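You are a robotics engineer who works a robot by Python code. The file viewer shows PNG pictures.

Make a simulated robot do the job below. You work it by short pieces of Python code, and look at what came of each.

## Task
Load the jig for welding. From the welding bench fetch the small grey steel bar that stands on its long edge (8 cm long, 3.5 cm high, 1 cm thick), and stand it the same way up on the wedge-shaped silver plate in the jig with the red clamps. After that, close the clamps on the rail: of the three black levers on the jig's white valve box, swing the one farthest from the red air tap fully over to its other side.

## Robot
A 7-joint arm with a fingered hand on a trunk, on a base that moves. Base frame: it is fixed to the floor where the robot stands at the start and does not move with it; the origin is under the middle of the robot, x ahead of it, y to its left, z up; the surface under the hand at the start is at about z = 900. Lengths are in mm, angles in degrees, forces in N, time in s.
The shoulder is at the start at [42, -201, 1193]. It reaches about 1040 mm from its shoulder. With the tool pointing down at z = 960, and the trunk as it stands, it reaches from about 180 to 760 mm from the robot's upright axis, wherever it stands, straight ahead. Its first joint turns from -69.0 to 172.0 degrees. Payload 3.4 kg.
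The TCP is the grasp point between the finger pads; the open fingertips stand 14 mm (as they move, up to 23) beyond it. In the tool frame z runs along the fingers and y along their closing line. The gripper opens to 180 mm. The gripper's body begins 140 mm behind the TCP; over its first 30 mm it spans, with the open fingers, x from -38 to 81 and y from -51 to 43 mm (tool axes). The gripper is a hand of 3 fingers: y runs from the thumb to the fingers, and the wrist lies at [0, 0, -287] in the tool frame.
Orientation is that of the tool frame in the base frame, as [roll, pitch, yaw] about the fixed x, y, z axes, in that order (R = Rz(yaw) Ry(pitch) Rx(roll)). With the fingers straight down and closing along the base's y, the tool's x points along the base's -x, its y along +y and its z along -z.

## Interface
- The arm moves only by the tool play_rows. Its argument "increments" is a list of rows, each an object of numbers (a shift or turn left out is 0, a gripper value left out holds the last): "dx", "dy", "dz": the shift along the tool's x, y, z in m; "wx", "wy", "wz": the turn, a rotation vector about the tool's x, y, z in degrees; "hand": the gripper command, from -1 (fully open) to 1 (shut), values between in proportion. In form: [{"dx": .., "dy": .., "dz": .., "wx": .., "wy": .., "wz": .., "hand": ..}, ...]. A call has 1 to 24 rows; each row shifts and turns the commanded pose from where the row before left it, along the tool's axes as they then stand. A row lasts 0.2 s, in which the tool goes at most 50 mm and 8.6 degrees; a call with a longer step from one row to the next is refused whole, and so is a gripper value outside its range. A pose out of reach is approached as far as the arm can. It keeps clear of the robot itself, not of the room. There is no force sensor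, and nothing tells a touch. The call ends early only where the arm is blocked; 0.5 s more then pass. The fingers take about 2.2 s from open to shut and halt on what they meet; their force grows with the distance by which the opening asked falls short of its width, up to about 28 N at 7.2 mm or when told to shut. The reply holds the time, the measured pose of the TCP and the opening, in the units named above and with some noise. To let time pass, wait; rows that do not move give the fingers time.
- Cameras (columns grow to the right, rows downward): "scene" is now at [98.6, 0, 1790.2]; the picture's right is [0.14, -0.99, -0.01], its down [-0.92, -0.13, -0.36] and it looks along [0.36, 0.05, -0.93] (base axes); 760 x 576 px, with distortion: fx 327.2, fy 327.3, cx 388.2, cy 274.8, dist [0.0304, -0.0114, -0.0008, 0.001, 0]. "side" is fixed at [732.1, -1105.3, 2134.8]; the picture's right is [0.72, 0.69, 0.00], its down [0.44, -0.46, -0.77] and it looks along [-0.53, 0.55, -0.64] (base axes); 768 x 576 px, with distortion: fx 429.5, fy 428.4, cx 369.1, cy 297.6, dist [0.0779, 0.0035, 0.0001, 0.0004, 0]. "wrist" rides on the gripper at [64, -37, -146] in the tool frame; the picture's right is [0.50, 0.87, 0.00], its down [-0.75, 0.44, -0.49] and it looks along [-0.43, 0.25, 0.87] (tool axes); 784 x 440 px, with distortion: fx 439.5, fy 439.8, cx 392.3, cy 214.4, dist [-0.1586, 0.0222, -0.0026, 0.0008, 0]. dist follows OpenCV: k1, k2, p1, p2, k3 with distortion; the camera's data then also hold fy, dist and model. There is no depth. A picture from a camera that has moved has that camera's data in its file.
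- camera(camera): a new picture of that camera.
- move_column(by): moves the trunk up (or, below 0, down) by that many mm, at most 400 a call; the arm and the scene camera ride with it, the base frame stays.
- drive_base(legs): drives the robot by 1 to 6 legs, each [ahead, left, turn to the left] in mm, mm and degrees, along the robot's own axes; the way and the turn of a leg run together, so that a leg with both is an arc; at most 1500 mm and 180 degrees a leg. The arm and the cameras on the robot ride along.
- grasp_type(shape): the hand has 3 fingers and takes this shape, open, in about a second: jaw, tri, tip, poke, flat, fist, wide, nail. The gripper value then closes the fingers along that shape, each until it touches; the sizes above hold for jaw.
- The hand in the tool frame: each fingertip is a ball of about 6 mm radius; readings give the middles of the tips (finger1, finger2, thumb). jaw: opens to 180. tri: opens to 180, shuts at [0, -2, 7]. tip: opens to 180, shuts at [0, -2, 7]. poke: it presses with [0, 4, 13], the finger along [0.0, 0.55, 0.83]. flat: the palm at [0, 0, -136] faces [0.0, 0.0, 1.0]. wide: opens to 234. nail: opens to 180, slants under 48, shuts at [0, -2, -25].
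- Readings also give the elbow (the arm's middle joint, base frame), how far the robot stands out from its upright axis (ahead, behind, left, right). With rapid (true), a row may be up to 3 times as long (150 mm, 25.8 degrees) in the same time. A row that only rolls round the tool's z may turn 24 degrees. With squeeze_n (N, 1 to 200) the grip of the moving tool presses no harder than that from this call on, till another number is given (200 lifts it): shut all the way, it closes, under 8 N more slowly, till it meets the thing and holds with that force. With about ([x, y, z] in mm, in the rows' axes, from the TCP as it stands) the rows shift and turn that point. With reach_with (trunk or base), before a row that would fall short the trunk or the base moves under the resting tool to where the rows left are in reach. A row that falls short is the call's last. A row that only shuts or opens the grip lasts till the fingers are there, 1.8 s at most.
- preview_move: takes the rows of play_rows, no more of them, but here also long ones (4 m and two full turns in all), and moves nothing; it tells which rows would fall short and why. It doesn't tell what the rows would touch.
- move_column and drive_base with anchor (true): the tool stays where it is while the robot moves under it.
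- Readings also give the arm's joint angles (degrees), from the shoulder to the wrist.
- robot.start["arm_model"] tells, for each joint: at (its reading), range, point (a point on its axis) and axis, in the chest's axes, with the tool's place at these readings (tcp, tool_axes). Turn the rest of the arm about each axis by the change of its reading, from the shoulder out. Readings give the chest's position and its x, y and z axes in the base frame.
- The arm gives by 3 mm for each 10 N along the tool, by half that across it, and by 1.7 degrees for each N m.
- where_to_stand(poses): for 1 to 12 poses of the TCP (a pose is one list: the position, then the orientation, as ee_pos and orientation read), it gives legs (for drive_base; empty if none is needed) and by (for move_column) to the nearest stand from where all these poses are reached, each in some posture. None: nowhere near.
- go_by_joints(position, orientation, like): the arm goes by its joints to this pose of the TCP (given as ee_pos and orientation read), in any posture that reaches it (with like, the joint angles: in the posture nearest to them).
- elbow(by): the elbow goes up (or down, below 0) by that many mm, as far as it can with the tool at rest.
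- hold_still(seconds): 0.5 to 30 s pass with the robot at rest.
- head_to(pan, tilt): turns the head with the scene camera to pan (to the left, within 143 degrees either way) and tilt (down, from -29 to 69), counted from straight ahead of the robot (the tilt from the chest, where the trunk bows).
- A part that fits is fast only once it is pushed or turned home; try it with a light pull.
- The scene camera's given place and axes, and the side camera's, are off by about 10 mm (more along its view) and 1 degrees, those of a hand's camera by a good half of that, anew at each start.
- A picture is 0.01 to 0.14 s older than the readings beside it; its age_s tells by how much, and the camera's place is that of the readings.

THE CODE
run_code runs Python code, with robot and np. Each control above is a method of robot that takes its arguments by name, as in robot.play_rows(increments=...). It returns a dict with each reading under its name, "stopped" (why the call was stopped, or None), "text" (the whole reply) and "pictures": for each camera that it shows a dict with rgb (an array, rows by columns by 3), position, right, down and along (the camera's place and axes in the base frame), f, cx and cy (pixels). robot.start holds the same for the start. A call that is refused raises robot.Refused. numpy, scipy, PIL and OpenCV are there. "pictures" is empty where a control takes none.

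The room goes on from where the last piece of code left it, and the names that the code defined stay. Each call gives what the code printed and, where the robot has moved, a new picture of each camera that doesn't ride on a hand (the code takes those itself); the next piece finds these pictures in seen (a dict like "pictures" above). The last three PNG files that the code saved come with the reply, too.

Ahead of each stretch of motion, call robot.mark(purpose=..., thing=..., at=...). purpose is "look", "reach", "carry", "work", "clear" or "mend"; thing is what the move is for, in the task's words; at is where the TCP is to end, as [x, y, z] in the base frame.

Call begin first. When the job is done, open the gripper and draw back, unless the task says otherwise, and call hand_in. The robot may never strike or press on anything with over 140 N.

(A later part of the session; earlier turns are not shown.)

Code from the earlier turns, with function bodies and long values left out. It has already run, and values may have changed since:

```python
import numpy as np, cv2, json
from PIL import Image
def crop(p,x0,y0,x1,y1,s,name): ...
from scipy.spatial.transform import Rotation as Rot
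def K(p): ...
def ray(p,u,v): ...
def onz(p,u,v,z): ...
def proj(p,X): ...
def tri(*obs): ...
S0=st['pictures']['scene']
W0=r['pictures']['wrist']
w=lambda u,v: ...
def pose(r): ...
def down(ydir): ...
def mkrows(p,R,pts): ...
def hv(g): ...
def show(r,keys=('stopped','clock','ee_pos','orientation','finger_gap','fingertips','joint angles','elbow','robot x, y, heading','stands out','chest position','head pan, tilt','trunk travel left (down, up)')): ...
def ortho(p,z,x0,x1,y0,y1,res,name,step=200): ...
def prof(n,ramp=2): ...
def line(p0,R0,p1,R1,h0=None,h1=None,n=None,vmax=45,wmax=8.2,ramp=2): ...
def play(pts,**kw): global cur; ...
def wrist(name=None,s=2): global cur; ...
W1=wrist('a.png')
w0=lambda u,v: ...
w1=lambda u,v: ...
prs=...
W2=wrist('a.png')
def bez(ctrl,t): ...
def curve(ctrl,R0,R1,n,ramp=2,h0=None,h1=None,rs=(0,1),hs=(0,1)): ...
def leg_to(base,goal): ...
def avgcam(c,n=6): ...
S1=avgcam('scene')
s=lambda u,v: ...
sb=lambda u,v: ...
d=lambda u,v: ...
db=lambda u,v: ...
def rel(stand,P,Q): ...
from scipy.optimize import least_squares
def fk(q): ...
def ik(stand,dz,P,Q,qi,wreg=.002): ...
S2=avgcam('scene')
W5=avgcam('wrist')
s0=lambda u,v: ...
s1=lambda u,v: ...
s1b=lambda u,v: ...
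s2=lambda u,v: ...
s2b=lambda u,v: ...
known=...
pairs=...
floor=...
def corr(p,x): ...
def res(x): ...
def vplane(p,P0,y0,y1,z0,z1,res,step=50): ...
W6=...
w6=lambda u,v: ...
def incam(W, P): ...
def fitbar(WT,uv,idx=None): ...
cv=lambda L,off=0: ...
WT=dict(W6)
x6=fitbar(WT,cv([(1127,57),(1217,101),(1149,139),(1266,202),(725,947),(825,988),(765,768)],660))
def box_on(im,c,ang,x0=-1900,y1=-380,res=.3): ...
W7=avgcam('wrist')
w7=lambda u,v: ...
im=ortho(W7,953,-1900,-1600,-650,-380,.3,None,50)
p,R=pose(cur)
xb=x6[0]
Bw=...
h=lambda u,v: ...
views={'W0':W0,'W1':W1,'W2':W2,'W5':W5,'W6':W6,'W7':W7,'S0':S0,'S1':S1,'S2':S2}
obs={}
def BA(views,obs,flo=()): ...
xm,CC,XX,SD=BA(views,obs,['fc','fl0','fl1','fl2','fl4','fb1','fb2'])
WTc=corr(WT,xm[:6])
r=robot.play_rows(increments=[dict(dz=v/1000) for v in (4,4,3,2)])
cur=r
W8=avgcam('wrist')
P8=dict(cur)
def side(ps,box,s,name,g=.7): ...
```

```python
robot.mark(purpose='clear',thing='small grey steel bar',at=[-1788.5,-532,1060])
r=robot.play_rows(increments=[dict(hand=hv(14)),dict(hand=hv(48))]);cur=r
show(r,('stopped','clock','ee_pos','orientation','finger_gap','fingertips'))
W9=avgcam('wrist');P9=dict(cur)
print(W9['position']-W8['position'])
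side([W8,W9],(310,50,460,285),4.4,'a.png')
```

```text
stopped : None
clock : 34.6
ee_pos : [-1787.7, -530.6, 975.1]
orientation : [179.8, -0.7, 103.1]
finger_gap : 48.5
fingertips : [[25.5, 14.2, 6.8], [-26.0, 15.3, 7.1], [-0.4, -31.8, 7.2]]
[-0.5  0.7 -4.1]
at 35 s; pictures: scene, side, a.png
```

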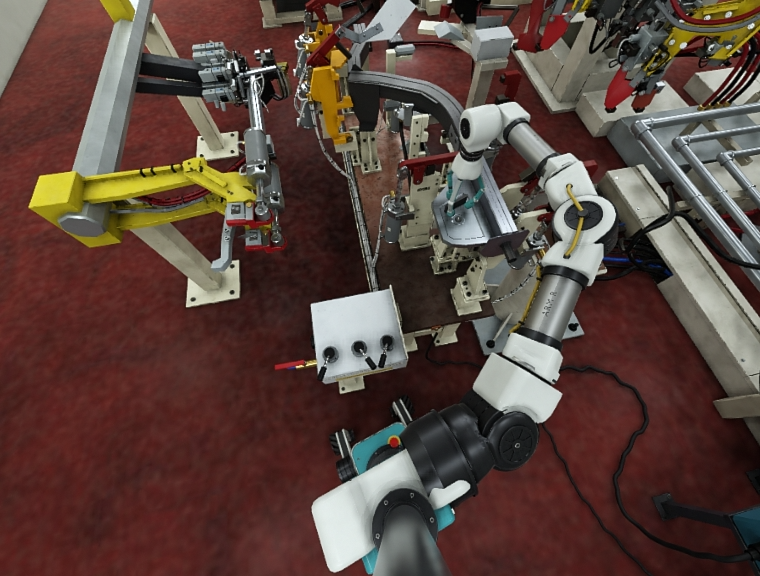

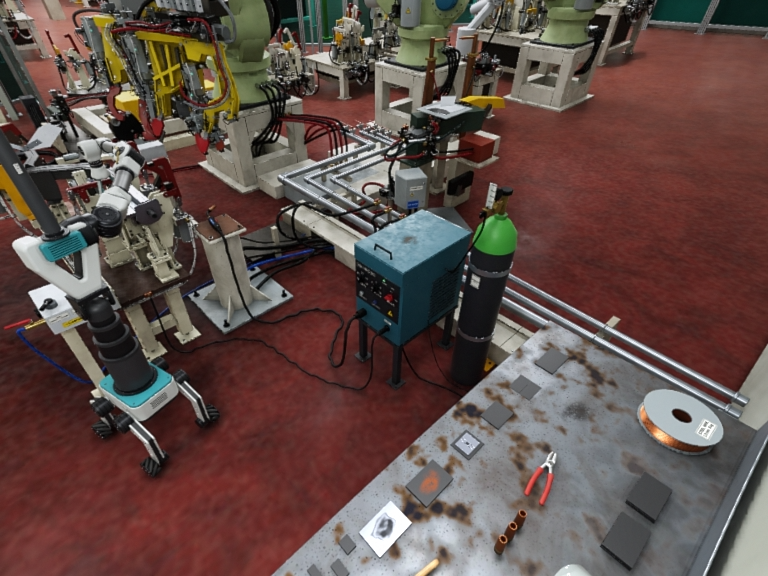

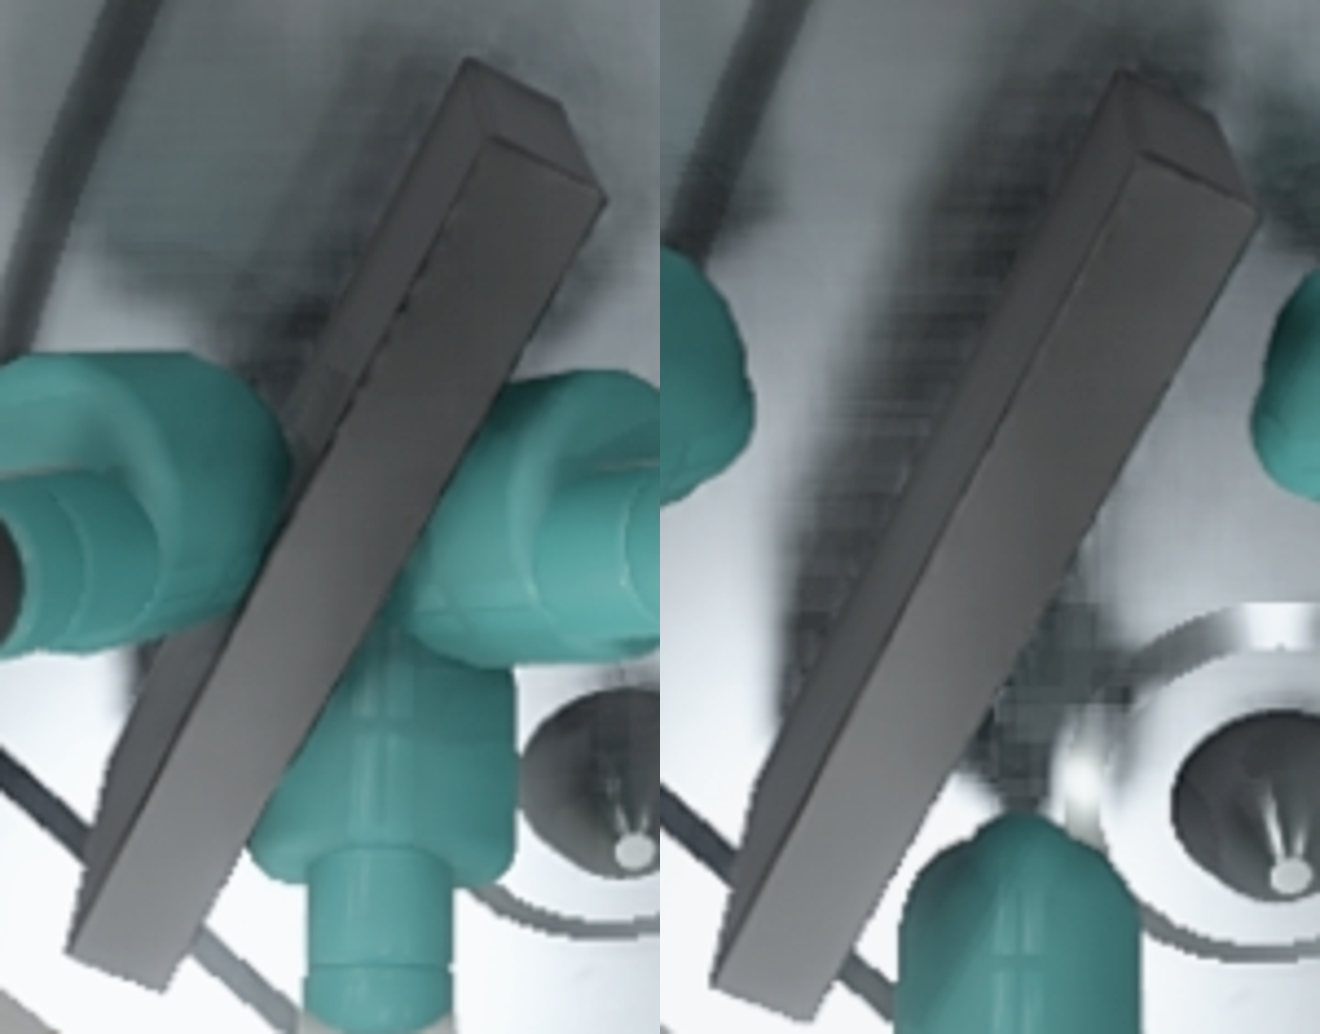

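```python
p,R=pose(cur)
Hl=np.array([-1419.5,-864,1105.])
up=[(p+[0,0,z],R,None) for z in (8,22,42)]
pts=up+curve([p+[0,0,42],p+[0,0,160],[-1620,-690,1125],Hl],R,down(61.5),19,ramp=1,h0=hv(48),h1=hv(40),rs=(.12,1),hs=(.4,.8))
# ease the end
print([round(float(np.linalg.norm(b[0]-a[0]))) for a,b in zip(pts[:-1],pts[1:])])
t=robot.preview_move(increments=mkrows(p,R,pts))['text'];print(t)
if 'every row' in t:
    robot.mark(purpose='reach',thing='black lever farthest from the red air tap',at=[-1419.5,-864,865])
    r=play(pts);show(r,('stopped','clock','ee_pos','orientation','finger_gap','joint angles','elbow'))
    W10=avgcam('wrist');P10=dict(cur);S5=avgcam('scene')
    Image.fromarray(W10['rgb']).resize((1568,880),Image.BICUBIC).save('a.png')
    crop(S5,420,150,550,280,8,'b.png')
```

```text
[14, 20, 15, 30, 30, 30, 30, 30, 30, 30, 30, 30, 30, 30, 30, 30, 30, 30, 30, 30, 15]
every row is in reach
fingertips at the last pose, as now bent (base frame): [[-1437.0, -839.0, 1099.0], [-1391.0, -863.0, 1100.0], [-1436.0, -892.0, 1100.0]]
stopped : None
clock : 40.2
ee_pos : [-1419.8, -864.8, 1106.1]
orientation : [-179.7, 0.2, 151.1]
finger_gap : 40.3
joint angles : [-23.7, 135.0, 54.1, 125.6, -49.4, 79.6, 13.5]
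elbow : [-1363.8, -516.8, 1437.6]
at 40 s; pictures: scene, side, a.png, b.png
```

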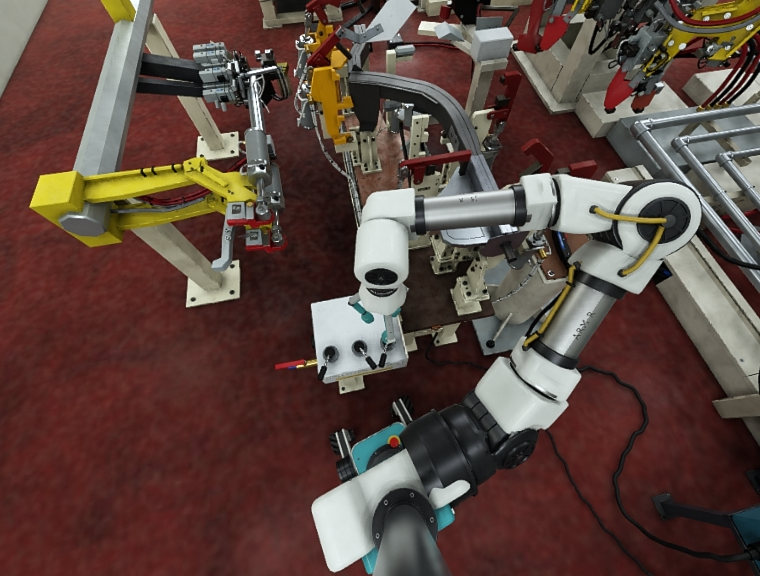

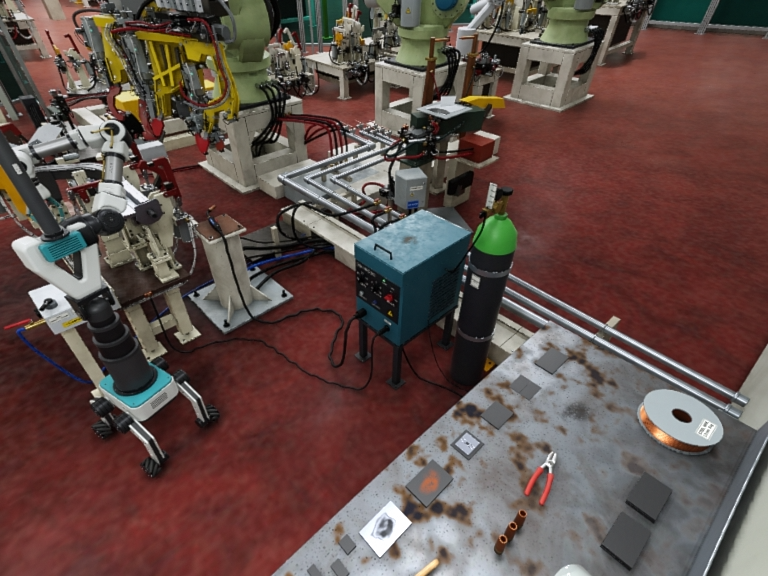

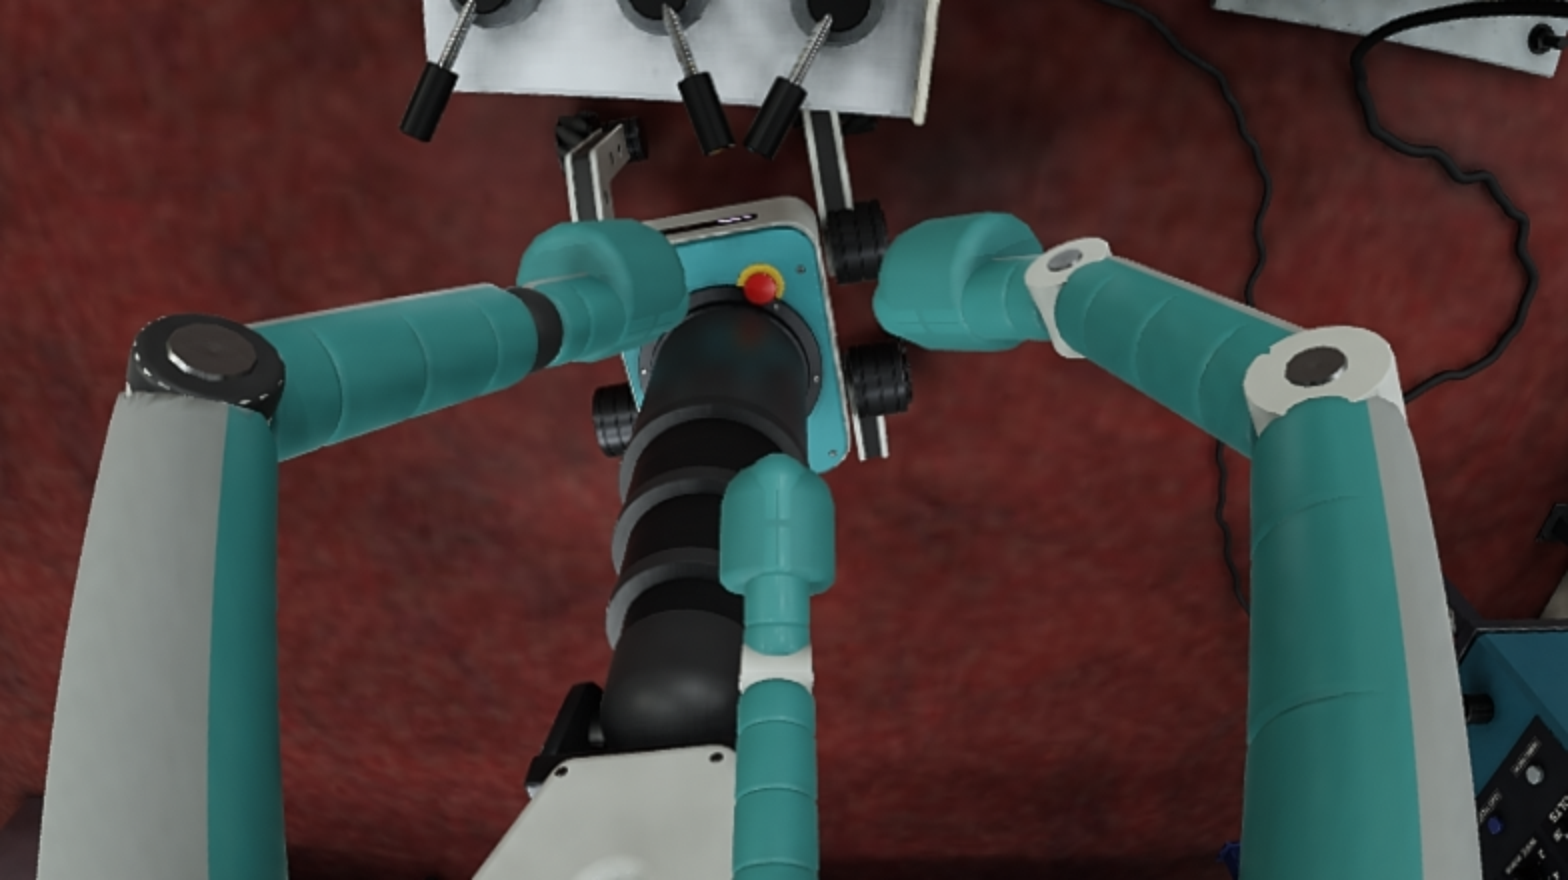

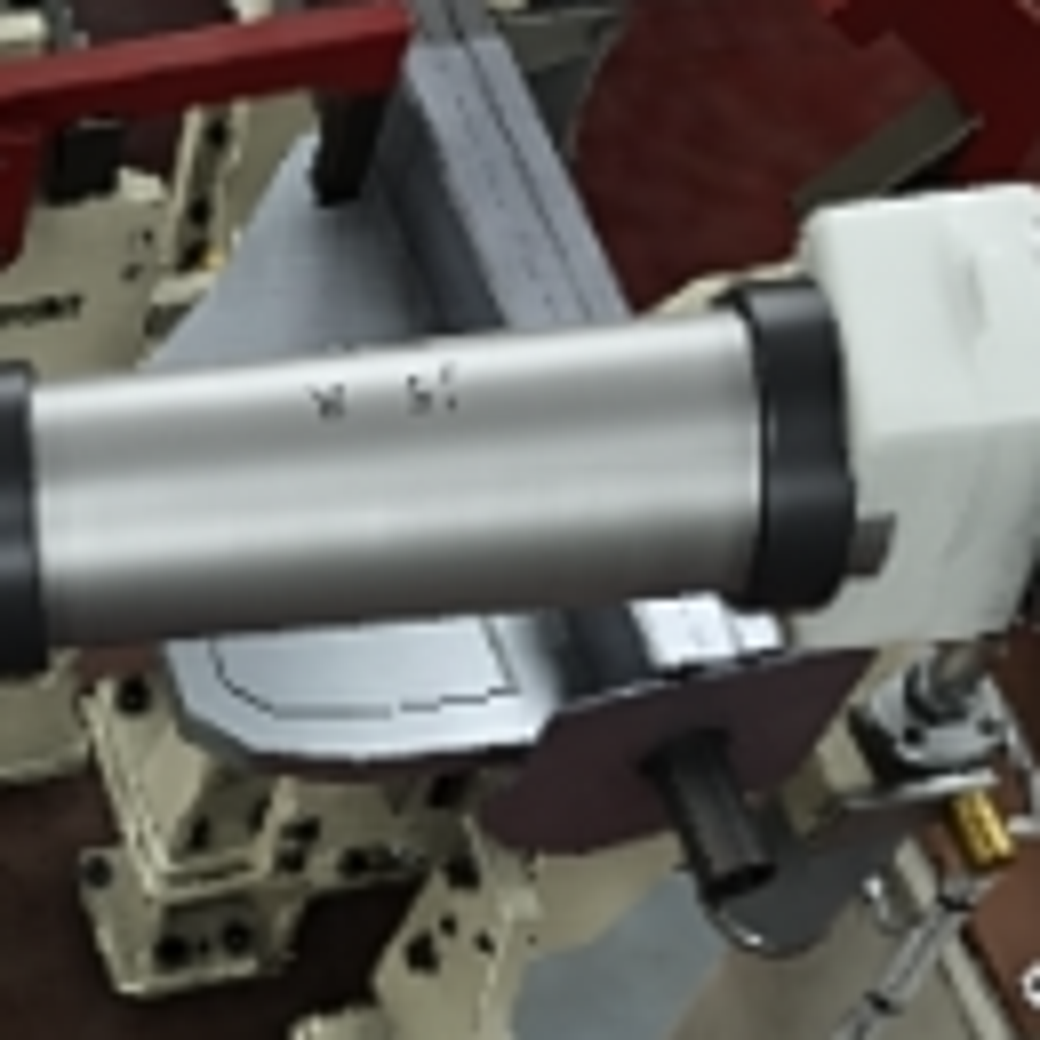

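```python
robot.mark(purpose='reach',thing='black lever farthest from the red air tap',at=[-1419.5,-864,846])
r=robot.move_column(by=-260);cur=r;show(r)
W11=avgcam('wrist');P11=dict(cur);S6=avgcam('scene');D1=avgcam('side')
Image.fromarray(W11['rgb']).resize((1568,880),Image.BICUBIC).save('a.png')
crop(D1,70,150,190,250,9,'b.png')
uv=proj(corr(S6,xm[6:]),[-1794,-532,965])[0];print(uv)
crop(S6,int(uv[0])-60,int(uv[1])-60,int(uv[0])+60,int(uv[1])+60,8,'c.png')
```

```text
stopped : None
clock : 44.0
ee_pos : [-1420.8, -865.5, 847.4]
orientation : [-179.6, 0.0, 151.2]
finger_gap : 40.2
fingertips : [[22.7, 13.8, 7.7], [-23.2, 13.7, 6.3], [-0.1, -26.5, 6.2]]
joint angles : [25.0, 135.1, 45.1, 141.2, -34.9, 74.1, 14.4]
elbow : [-1374.2, -518.2, 1208.2]
robot x, y, heading : [-1077.5, -923.7, -168.2]
stands out : [538.0, 285.0, 260.0, 544.0]
chest position : [-1228.2, -949.0, 928.7]
head pan, tilt : [-24.9, 62.0]
trunk travel left (down, up) : [-36.0, 506.0]
[588.8 233.4]
at 44 s; pictures: scene, side, a.png, b.png, c.png
```

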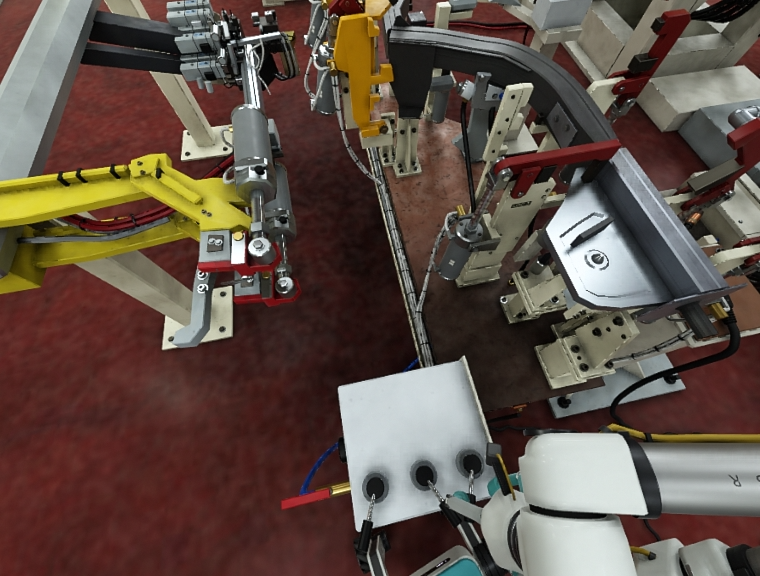

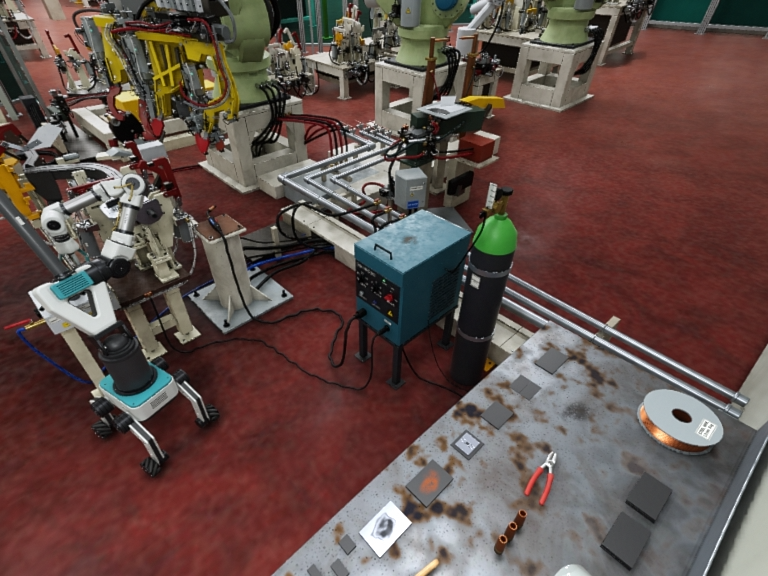

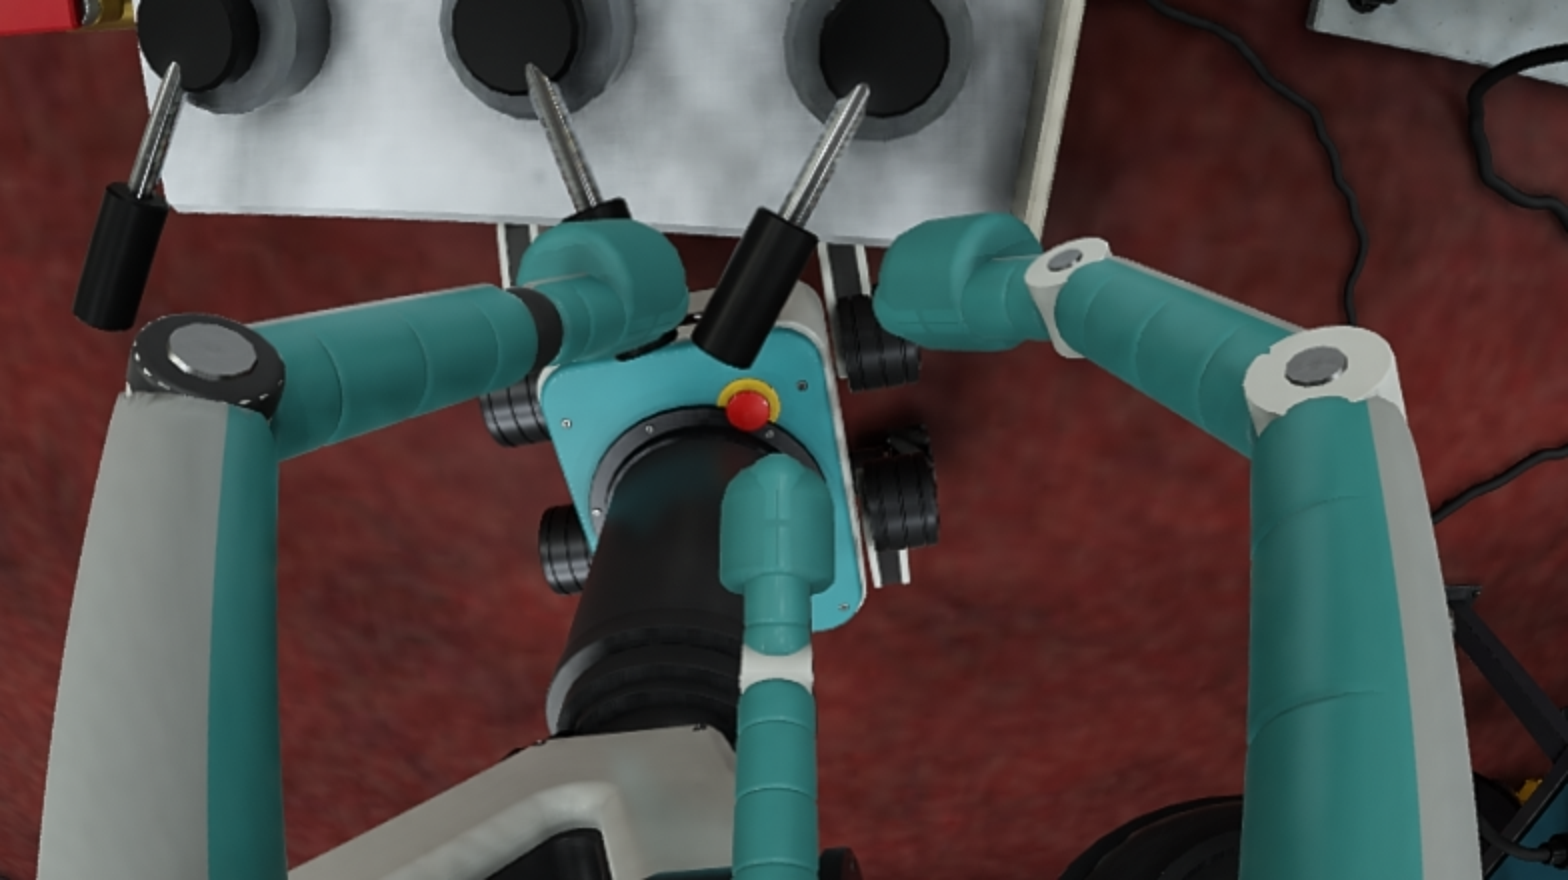

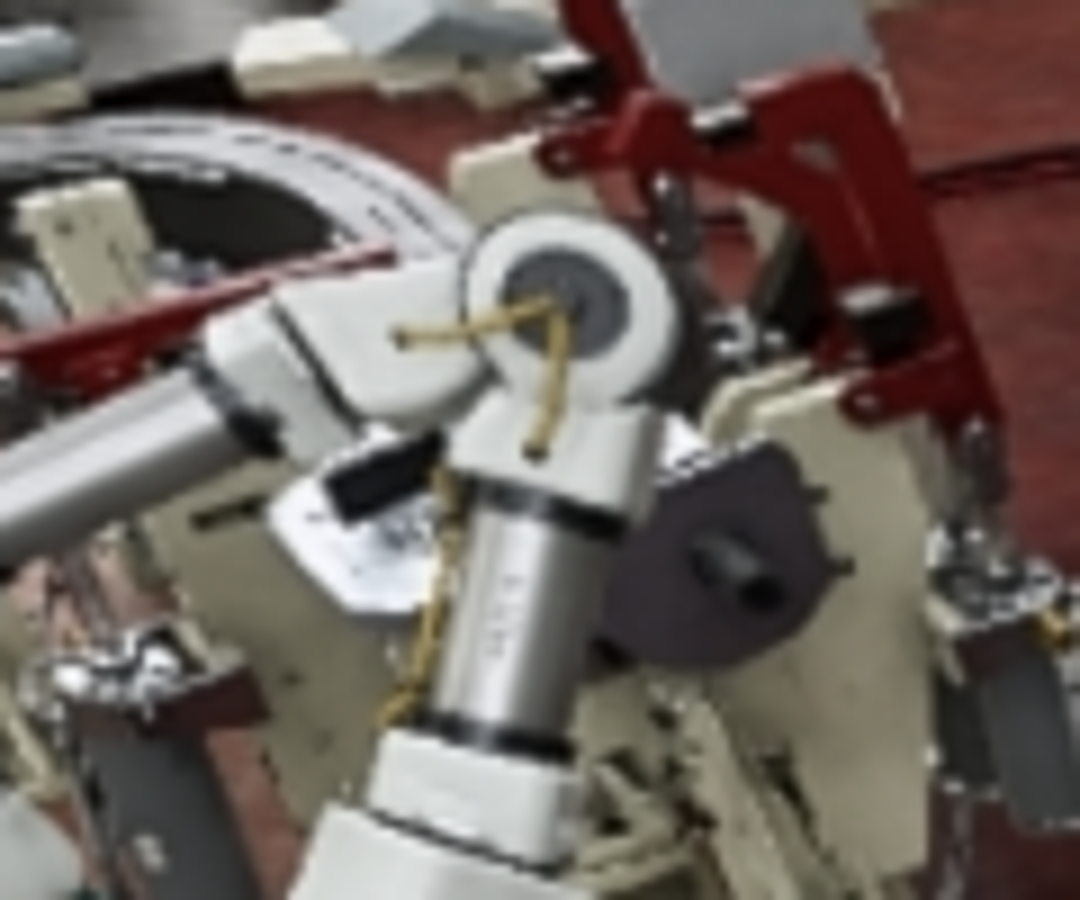

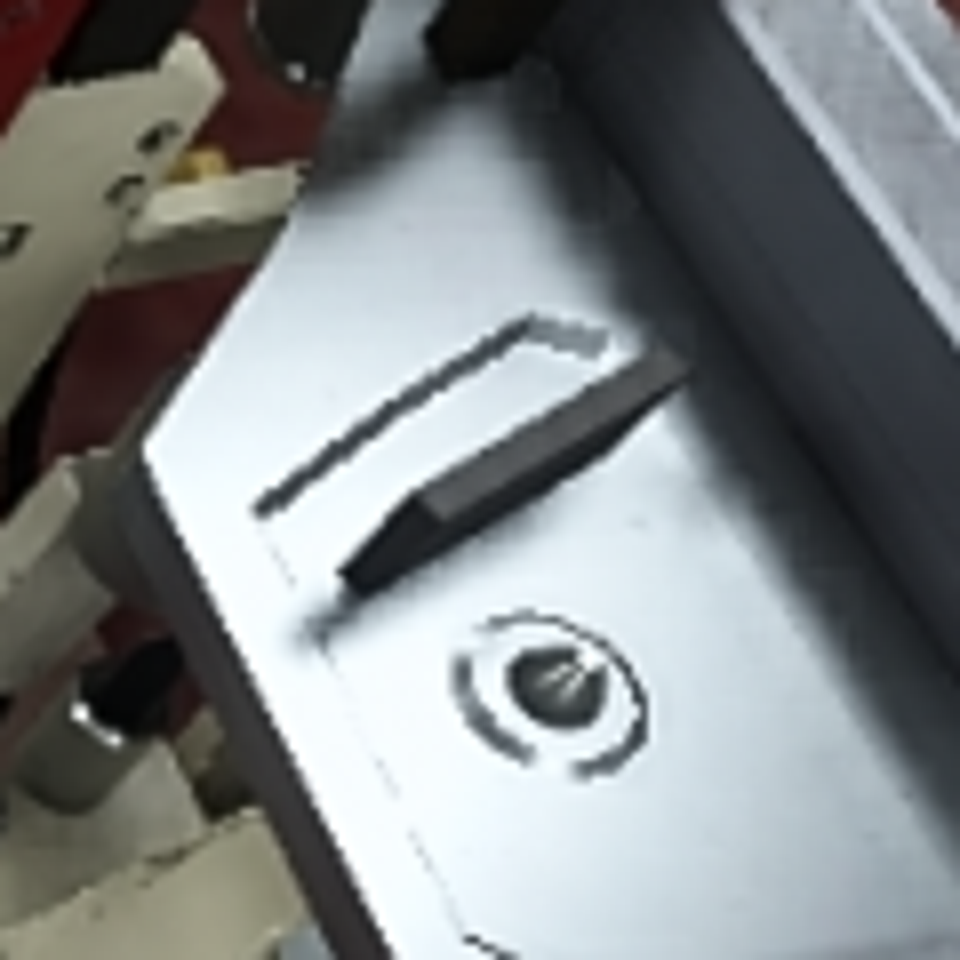

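```python
W10c,W11c=corr(W10,xm[:6]),corr(W11,xm[:6]);S6c=corr(S6,xm[6:]);print('head',S6c['position'])
W6c=CC['W6'];S2c=CC['S2'];S1c=CC['S1']
pp={'rod3':((827,17),(864,86)),'h3in':((792,85),(787,222)),'h3out':((759,150),(719,350)),'rod2':((666,7),(531,66)),'h2in':((696,78),(597,210)),'h1in':((441,70),(136,197)),'h1out':((416,133),(101,318)),'side':((919,124),(1036,250))}
for k,(a,b) in pp.items(): print(k,tri((W10c,*h(*a)),(W11c,*h(*b))))
print('h3out',tri((W11c,*h(719,350)),(W6c,*h(852,790))))
for z in (750,755,760): print('hubs',z,onz(W11c,*h(884,52),z),onz(W11c,*h(514,30),z),onz(W11c,*h(188,30),z))
print('hub3',tri((W11c,*h(884,52)),(S1c,*pairs['hub3'][0]),(S2c,*pairs['hub3'][1])))
a=ortho(W10c,768,-1520,-1360,-1000,-780,.25,None,20);b=ortho(W11c,768,-1520,-1360,-1000,-780,.25,None,20)
Image.fromarray((255*(np.hstack([a,b])/255.)**.7).astype(np.uint8)).save('a.png')
side([W11],(250,0,500,200),5,'b.png',.55)
side([W10],(300,0,450,100),8,'c.png',.55)
```

```text
head [-1547.4  -988.6  1489.6]
rod3 (array([-1464.6,  -847.6,   781.6]), [1.1, 1.1])
h3in (array([-1428.5,  -864.4,   769.3]), [0.6, 0.6])
h3out (array([-1395.7,  -881.4,   778.9]), [0.2, 0.2])
rod2 (array([-1465.9,  -932.7,   754. ]), [0.1, 0.1])
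h2in (array([-1430.1,  -915.5,   764.7]), [0.8, 0.8])
h1in (array([-1435. , -1056.5,   762.2]), [0.4, 0.4])
h1out (array([-1403.3, -1068.7,   777.7]), [0.9, 0.9])
side (array([-1406.5,  -787.4,   726.1]), [4.6, 4.6])
h3out (array([-1394.2,  -881.9,   774.5]), [0.6, 0.6])
hubs 750 [-1470.1  -839.5   750. ] [-1474.8  -937.7   750. ] [-1479.6 -1035.3   750. ]
hubs 755 [-1470.6  -839.9   755. ] [-1475.1  -936.2   755. ] [-1479.9 -1031.8   755. ]
hubs 760 [-1471.   -840.4   760. ] [-1475.5  -934.7   760. ] [-1480.2 -1028.3   760. ]
hub3 (array([-1470.5,  -841.3,   758.5]), [1.1, 0.6, 0.5])
at 44 s; pictures: a.png, b.png, c.png
```

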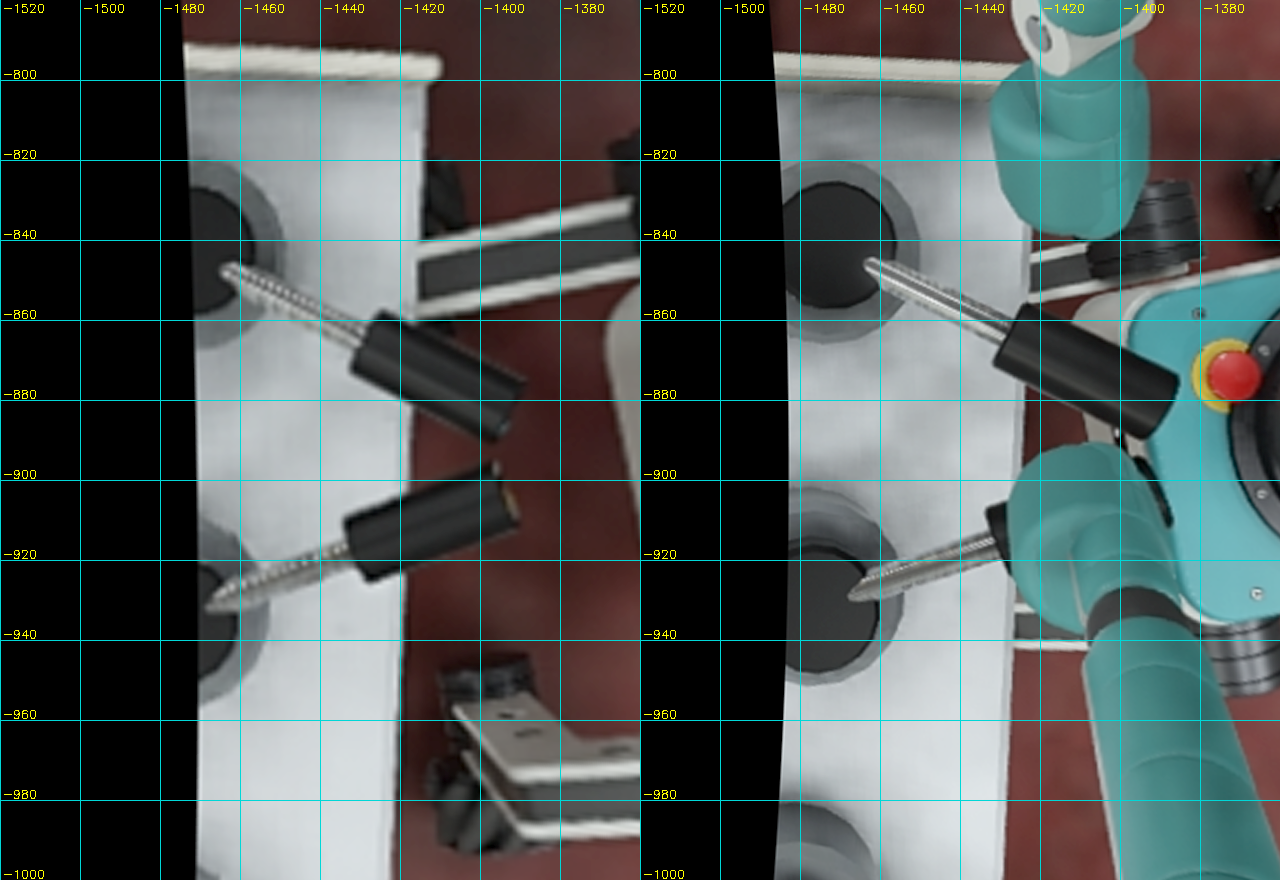

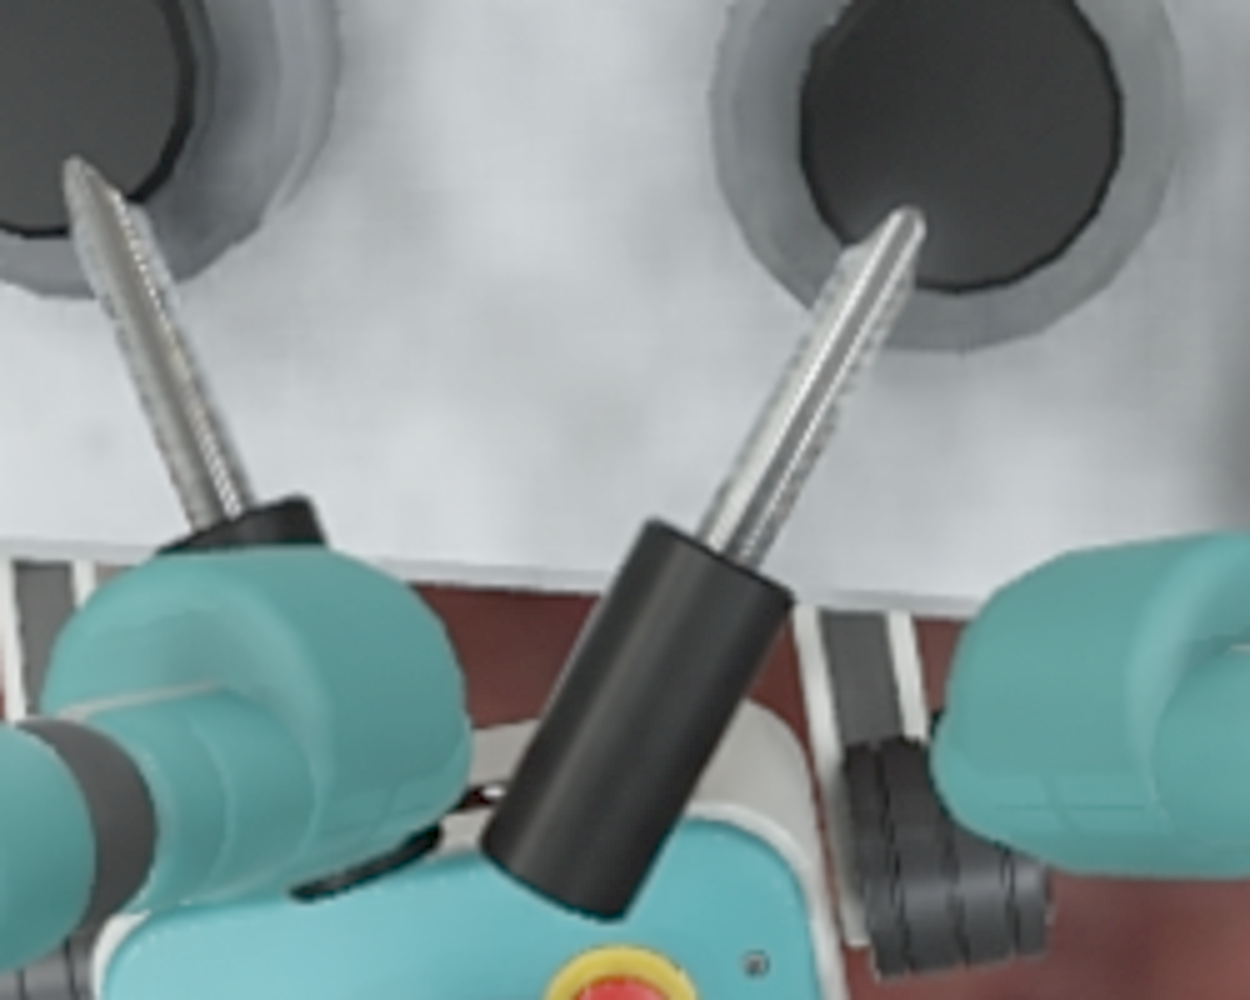

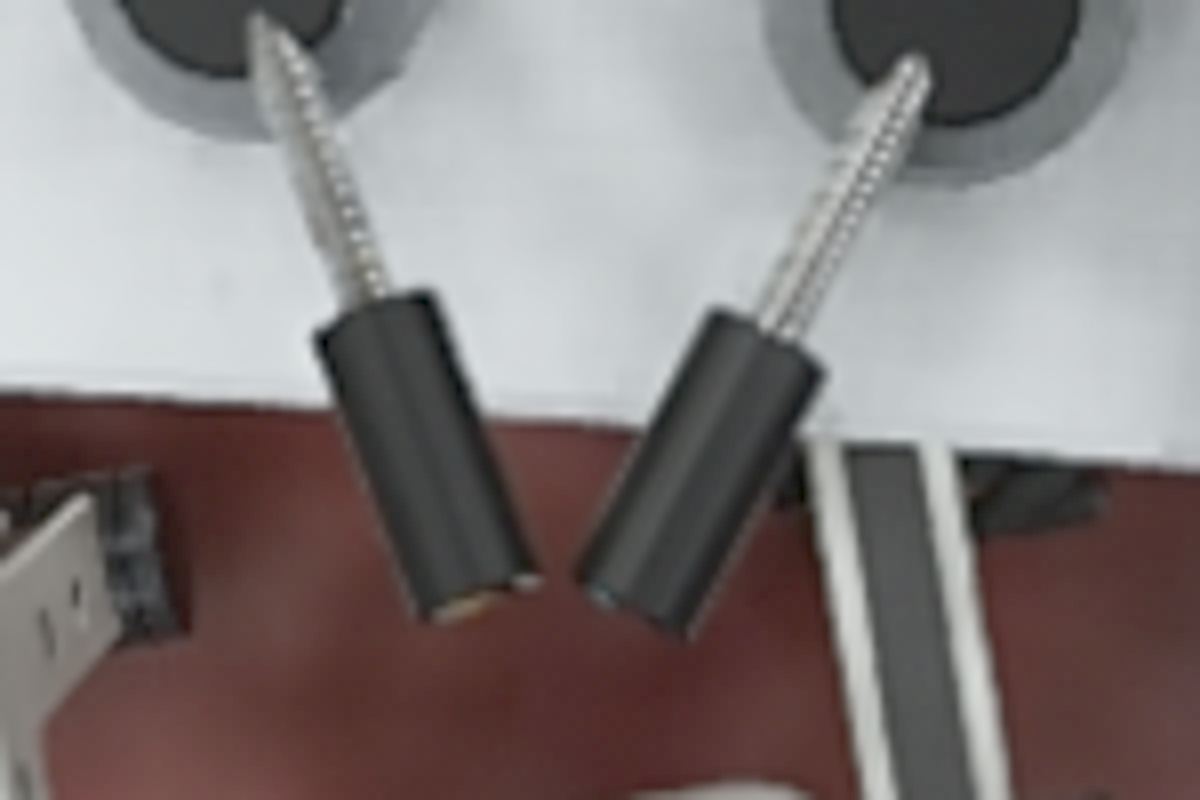

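```python
HUB=np.array([-1470.6,-840.2,0])
def lev(a,z=772.5,rr=56,off=6.8):
    e=np.array([np.cos(np.radians(a)),np.sin(np.radians(a)),0]);n=np.array([-e[1],e[0],0])
    return HUB+rr*e+off*n+[0,0,z],down(a+90)
p,R=pose(cur);print(cur['chest axes'])
A0,Q0=lev(-28.6)
dn=curve([p,A0+[0,0,40],A0],R,Q0,6)
sw=[(*lev(-28.6+54*t),None) for t in prof(12)]
upp=[(*lev(24,z),None) for z in (800,840,880)]
print(A0)
print(robot.preview_move(increments=mkrows(p,R,dn+sw+upp))['text'])
CA=np.array(cur['chest axes']).T;CP=np.array(cur['chest position']);q=np.array(cur['joint angles'])
for P,Q,_ in [dn[-1],sw[5],sw[-1]]:
    Pc=CA.T@(P-CP);Qc=CA.T@Q.as_matrix()
    f=lambda x:np.r_[fk(x)[0]-Pc,Rot.from_matrix(Qc.T@fk(x)[1]).as_rotvec()*300,.002*(x-q)]
    print(least_squares(f,q).x)
```

```text
[[-0.8535, -0.1781, -0.4897], [0.202, -0.9794, 0.0041], [-0.4803, -0.0954, 0.8719]]
[-1418.2  -861.    772.5]
would fall short: row 4, 5, 8, 9, 11, 13, 15 (row 4: joint 4 at its end (1 is at the shoulder); short by 15.0 mm and 0.0 degrees; another posture of the arm reaches the last pose; with reach_with the robot looks for a place from which the rows are in reach)
fingertips at the last pose, as now bent (base frame): [[-1450.0, -807.0, 872.0], [-1407.0, -789.0, 872.0], [-1412.0, -835.0, 872.0]]
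[ 19.1 137.   39.3 149.2 -45.6  61.9  19.2]
[ 16.1 127.4  43.3 150.7 -49.8  70.3  -4.3]
[ 14.  118.4  44.9 150.5 -53.3  78.6 -31.9]
at 44 s; pictures: scene, side
```

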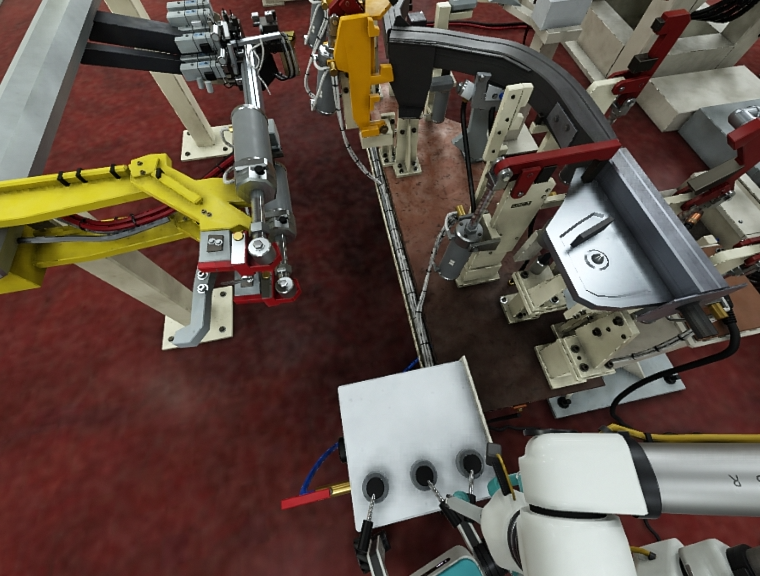

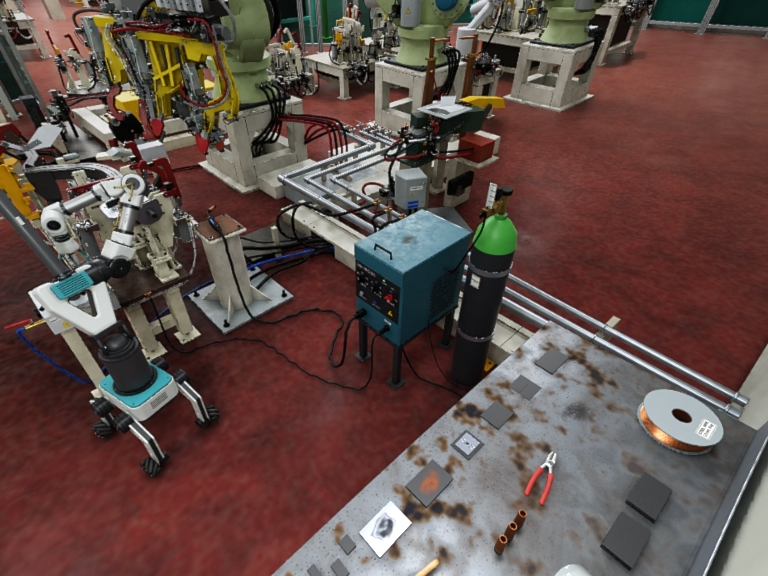

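```python
def lev(a,tilt=15,back=0,rr=56,off=6.8,zh=765.7):
    e=np.array([np.cos(np.radians(a)),np.sin(np.radians(a)),0]);n=np.array([-e[1],e[0],0])
    Q=Rot.from_rotvec(-n*np.radians(tilt))*down(a+90)
    return HUB+rr*e+off*n+[0,0,zh]-Q.apply([0,0,7+back]),Q
for tilt in (15,18,22):
    A0,Q0=lev(-28.6,tilt);print(tilt,A0,Q0.apply([0,0,100]))
    dn=curve([p,lev(-28.6,tilt,45)[0],A0],R,Q0,7,rs=(0,.6))
    sw=[(*lev(-28.6+54*t,tilt),None) for t in prof(12)]
    upp=[(*lev(24,tilt,z),None) for z in (20,50,90)]
    print(robot.preview_move(increments=mkrows(p,R,dn+sw+upp))['text'].split('\n')[0])
    for P,Q,_ in [dn[-1],sw[5],sw[-1]]:
        Pc=CA.T@(P-CP);Qc=CA.T@Q.as_matrix()
        f=lambda x:np.r_[fk(x)[0]-Pc,Rot.from_matrix(Qc.T@fk(x)[1]).as_rotvec()*300,.002*(x-q)]
        x=least_squares(f,q).x;print(x,CA@fk(x)[2][3]+CP)
```

```text
15 [-1419.8  -860.2   772.5] [ 22.7 -12.4 -96.6]
every row is in reach
[ 12.5 124.7  33.  144.4 -44.4  67.4   9. ] [-1436.5  -479.9  1136.4]
[  7.2 124.7  38.5 143.1 -45.6  75.  -14.6] [-1454.3  -485.1  1129.6]
[  3.2 125.8  43.3 142.  -48.3  81.4 -38. ] [-1468.7  -493.9  1128.7]
18 [-1420.1  -860.    772.4] [ 27.1 -14.8 -95.1]
every row is in reach
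[ 11.1 122.7  32.  143.3 -43.8  68.4   6.9] [-1439.9  -472.2  1123.4]
[  5.3 124.5  37.8 141.6 -44.6  75.9 -16.5] [-1460.8  -485.4  1124.6]
[  1.1 127.1  43.1 140.4 -47.3  82.2 -39.1] [-1478.3  -501.6  1129.7]
22 [-1420.5  -859.8   772.2] [ 32.9 -17.9 -92.7]
every row is in reach
[  9.3 120.3  30.7 141.9 -43.   69.6   4.2] [-1443.7  -463.4  1106.9]
[  2.8 124.3  37.  139.6 -43.2  77.  -18.9] [-1469.5  -486.4  1118.1]
[ -1.8 128.8  42.9 138.1 -45.9  83.4 -40.5] [-1491.3  -512.   1129.8]
at 44 s; pictures: scene, side
```

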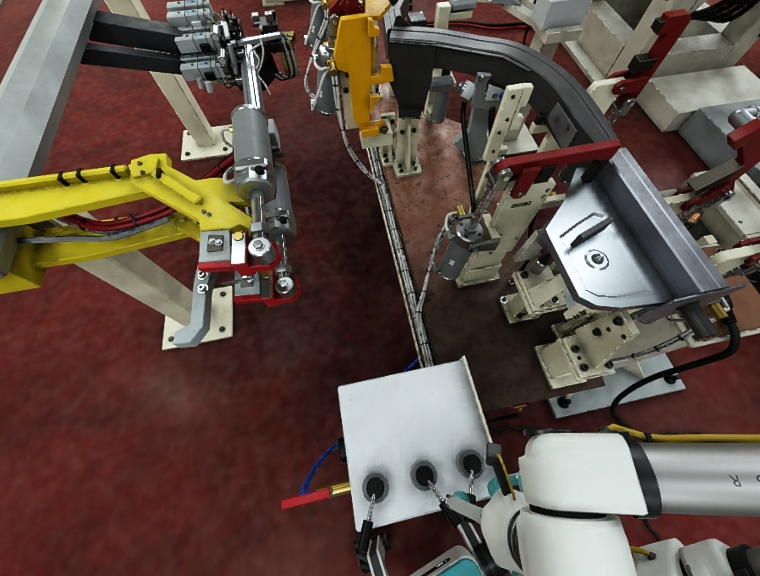

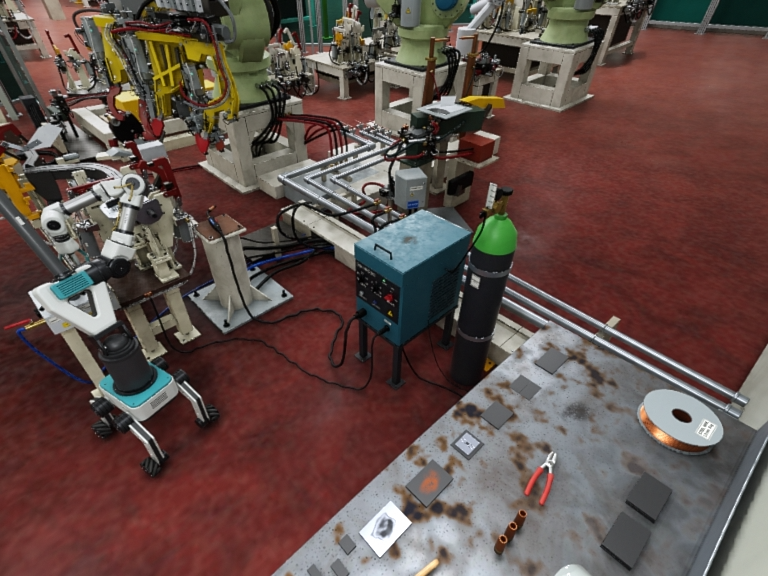

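```python
p,R=pose(cur)
A1,Q0=lev(-28.6,18,24,rr=57)
robot.mark(purpose='reach',thing='black lever farthest from the red air tap',at=lev(-28.6,18,0,rr=57)[0].tolist())
pts=curve([p,lev(-28.6,18,50,rr=57)[0],A1],R,Q0,6,h0=hv(40),h1=hv(37))
pts=[(a,b,None) for a,b,c in pts]
r=play(pts);show(r);print(A1,Q0.as_euler('xyz',True))
W12=avgcam('wrist');P12=dict(cur);W12c=corr(W12,xm[:6])
im=cv2.resize(W12['rgb'],None,fx=2,fy=2,interpolation=cv2.INTER_CUBIC)
for X in ([-1470.6,-840.2,755],[-1429,-863.5,764],[-1394.5,-881.5,774.5],[-1475.1,-936.2,755],[-1430.5,-917,764],[-1394.5,-903,774.5]):
    cv2.circle(im,tuple(((proj(W12c,X)[0]+.25)*2).astype(int)),4,(255,0,0),-1)
Image.fromarray(im).save('a.png')
```

```text
stopped : None
clock : 45.6
ee_pos : [-1424.5, -857.3, 794.5]
orientation : [179.9, 18.2, 151.3]
finger_gap : 40.2
fingertips : [[22.7, 13.8, 7.7], [-23.2, 13.7, 6.3], [-0.1, -26.5, 6.2]]
joint angles : [12.9, 123.6, 34.1, 141.2, -40.0, 71.2, 6.0]
elbow : [-1429.0, -472.9, 1136.1]
robot x, y, heading : [-1077.5, -923.6, -168.2]
stands out : [539.0, 285.0, 260.0, 597.0]
chest position : [-1228.4, -948.5, 928.7]
head pan, tilt : [-24.9, 62.0]
trunk travel left (down, up) : [-36.0, 506.0]
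[-1425.7  -856.9   795.2] [180.   18.  151.4]
at 46 s; pictures: scene, side, a.png
```

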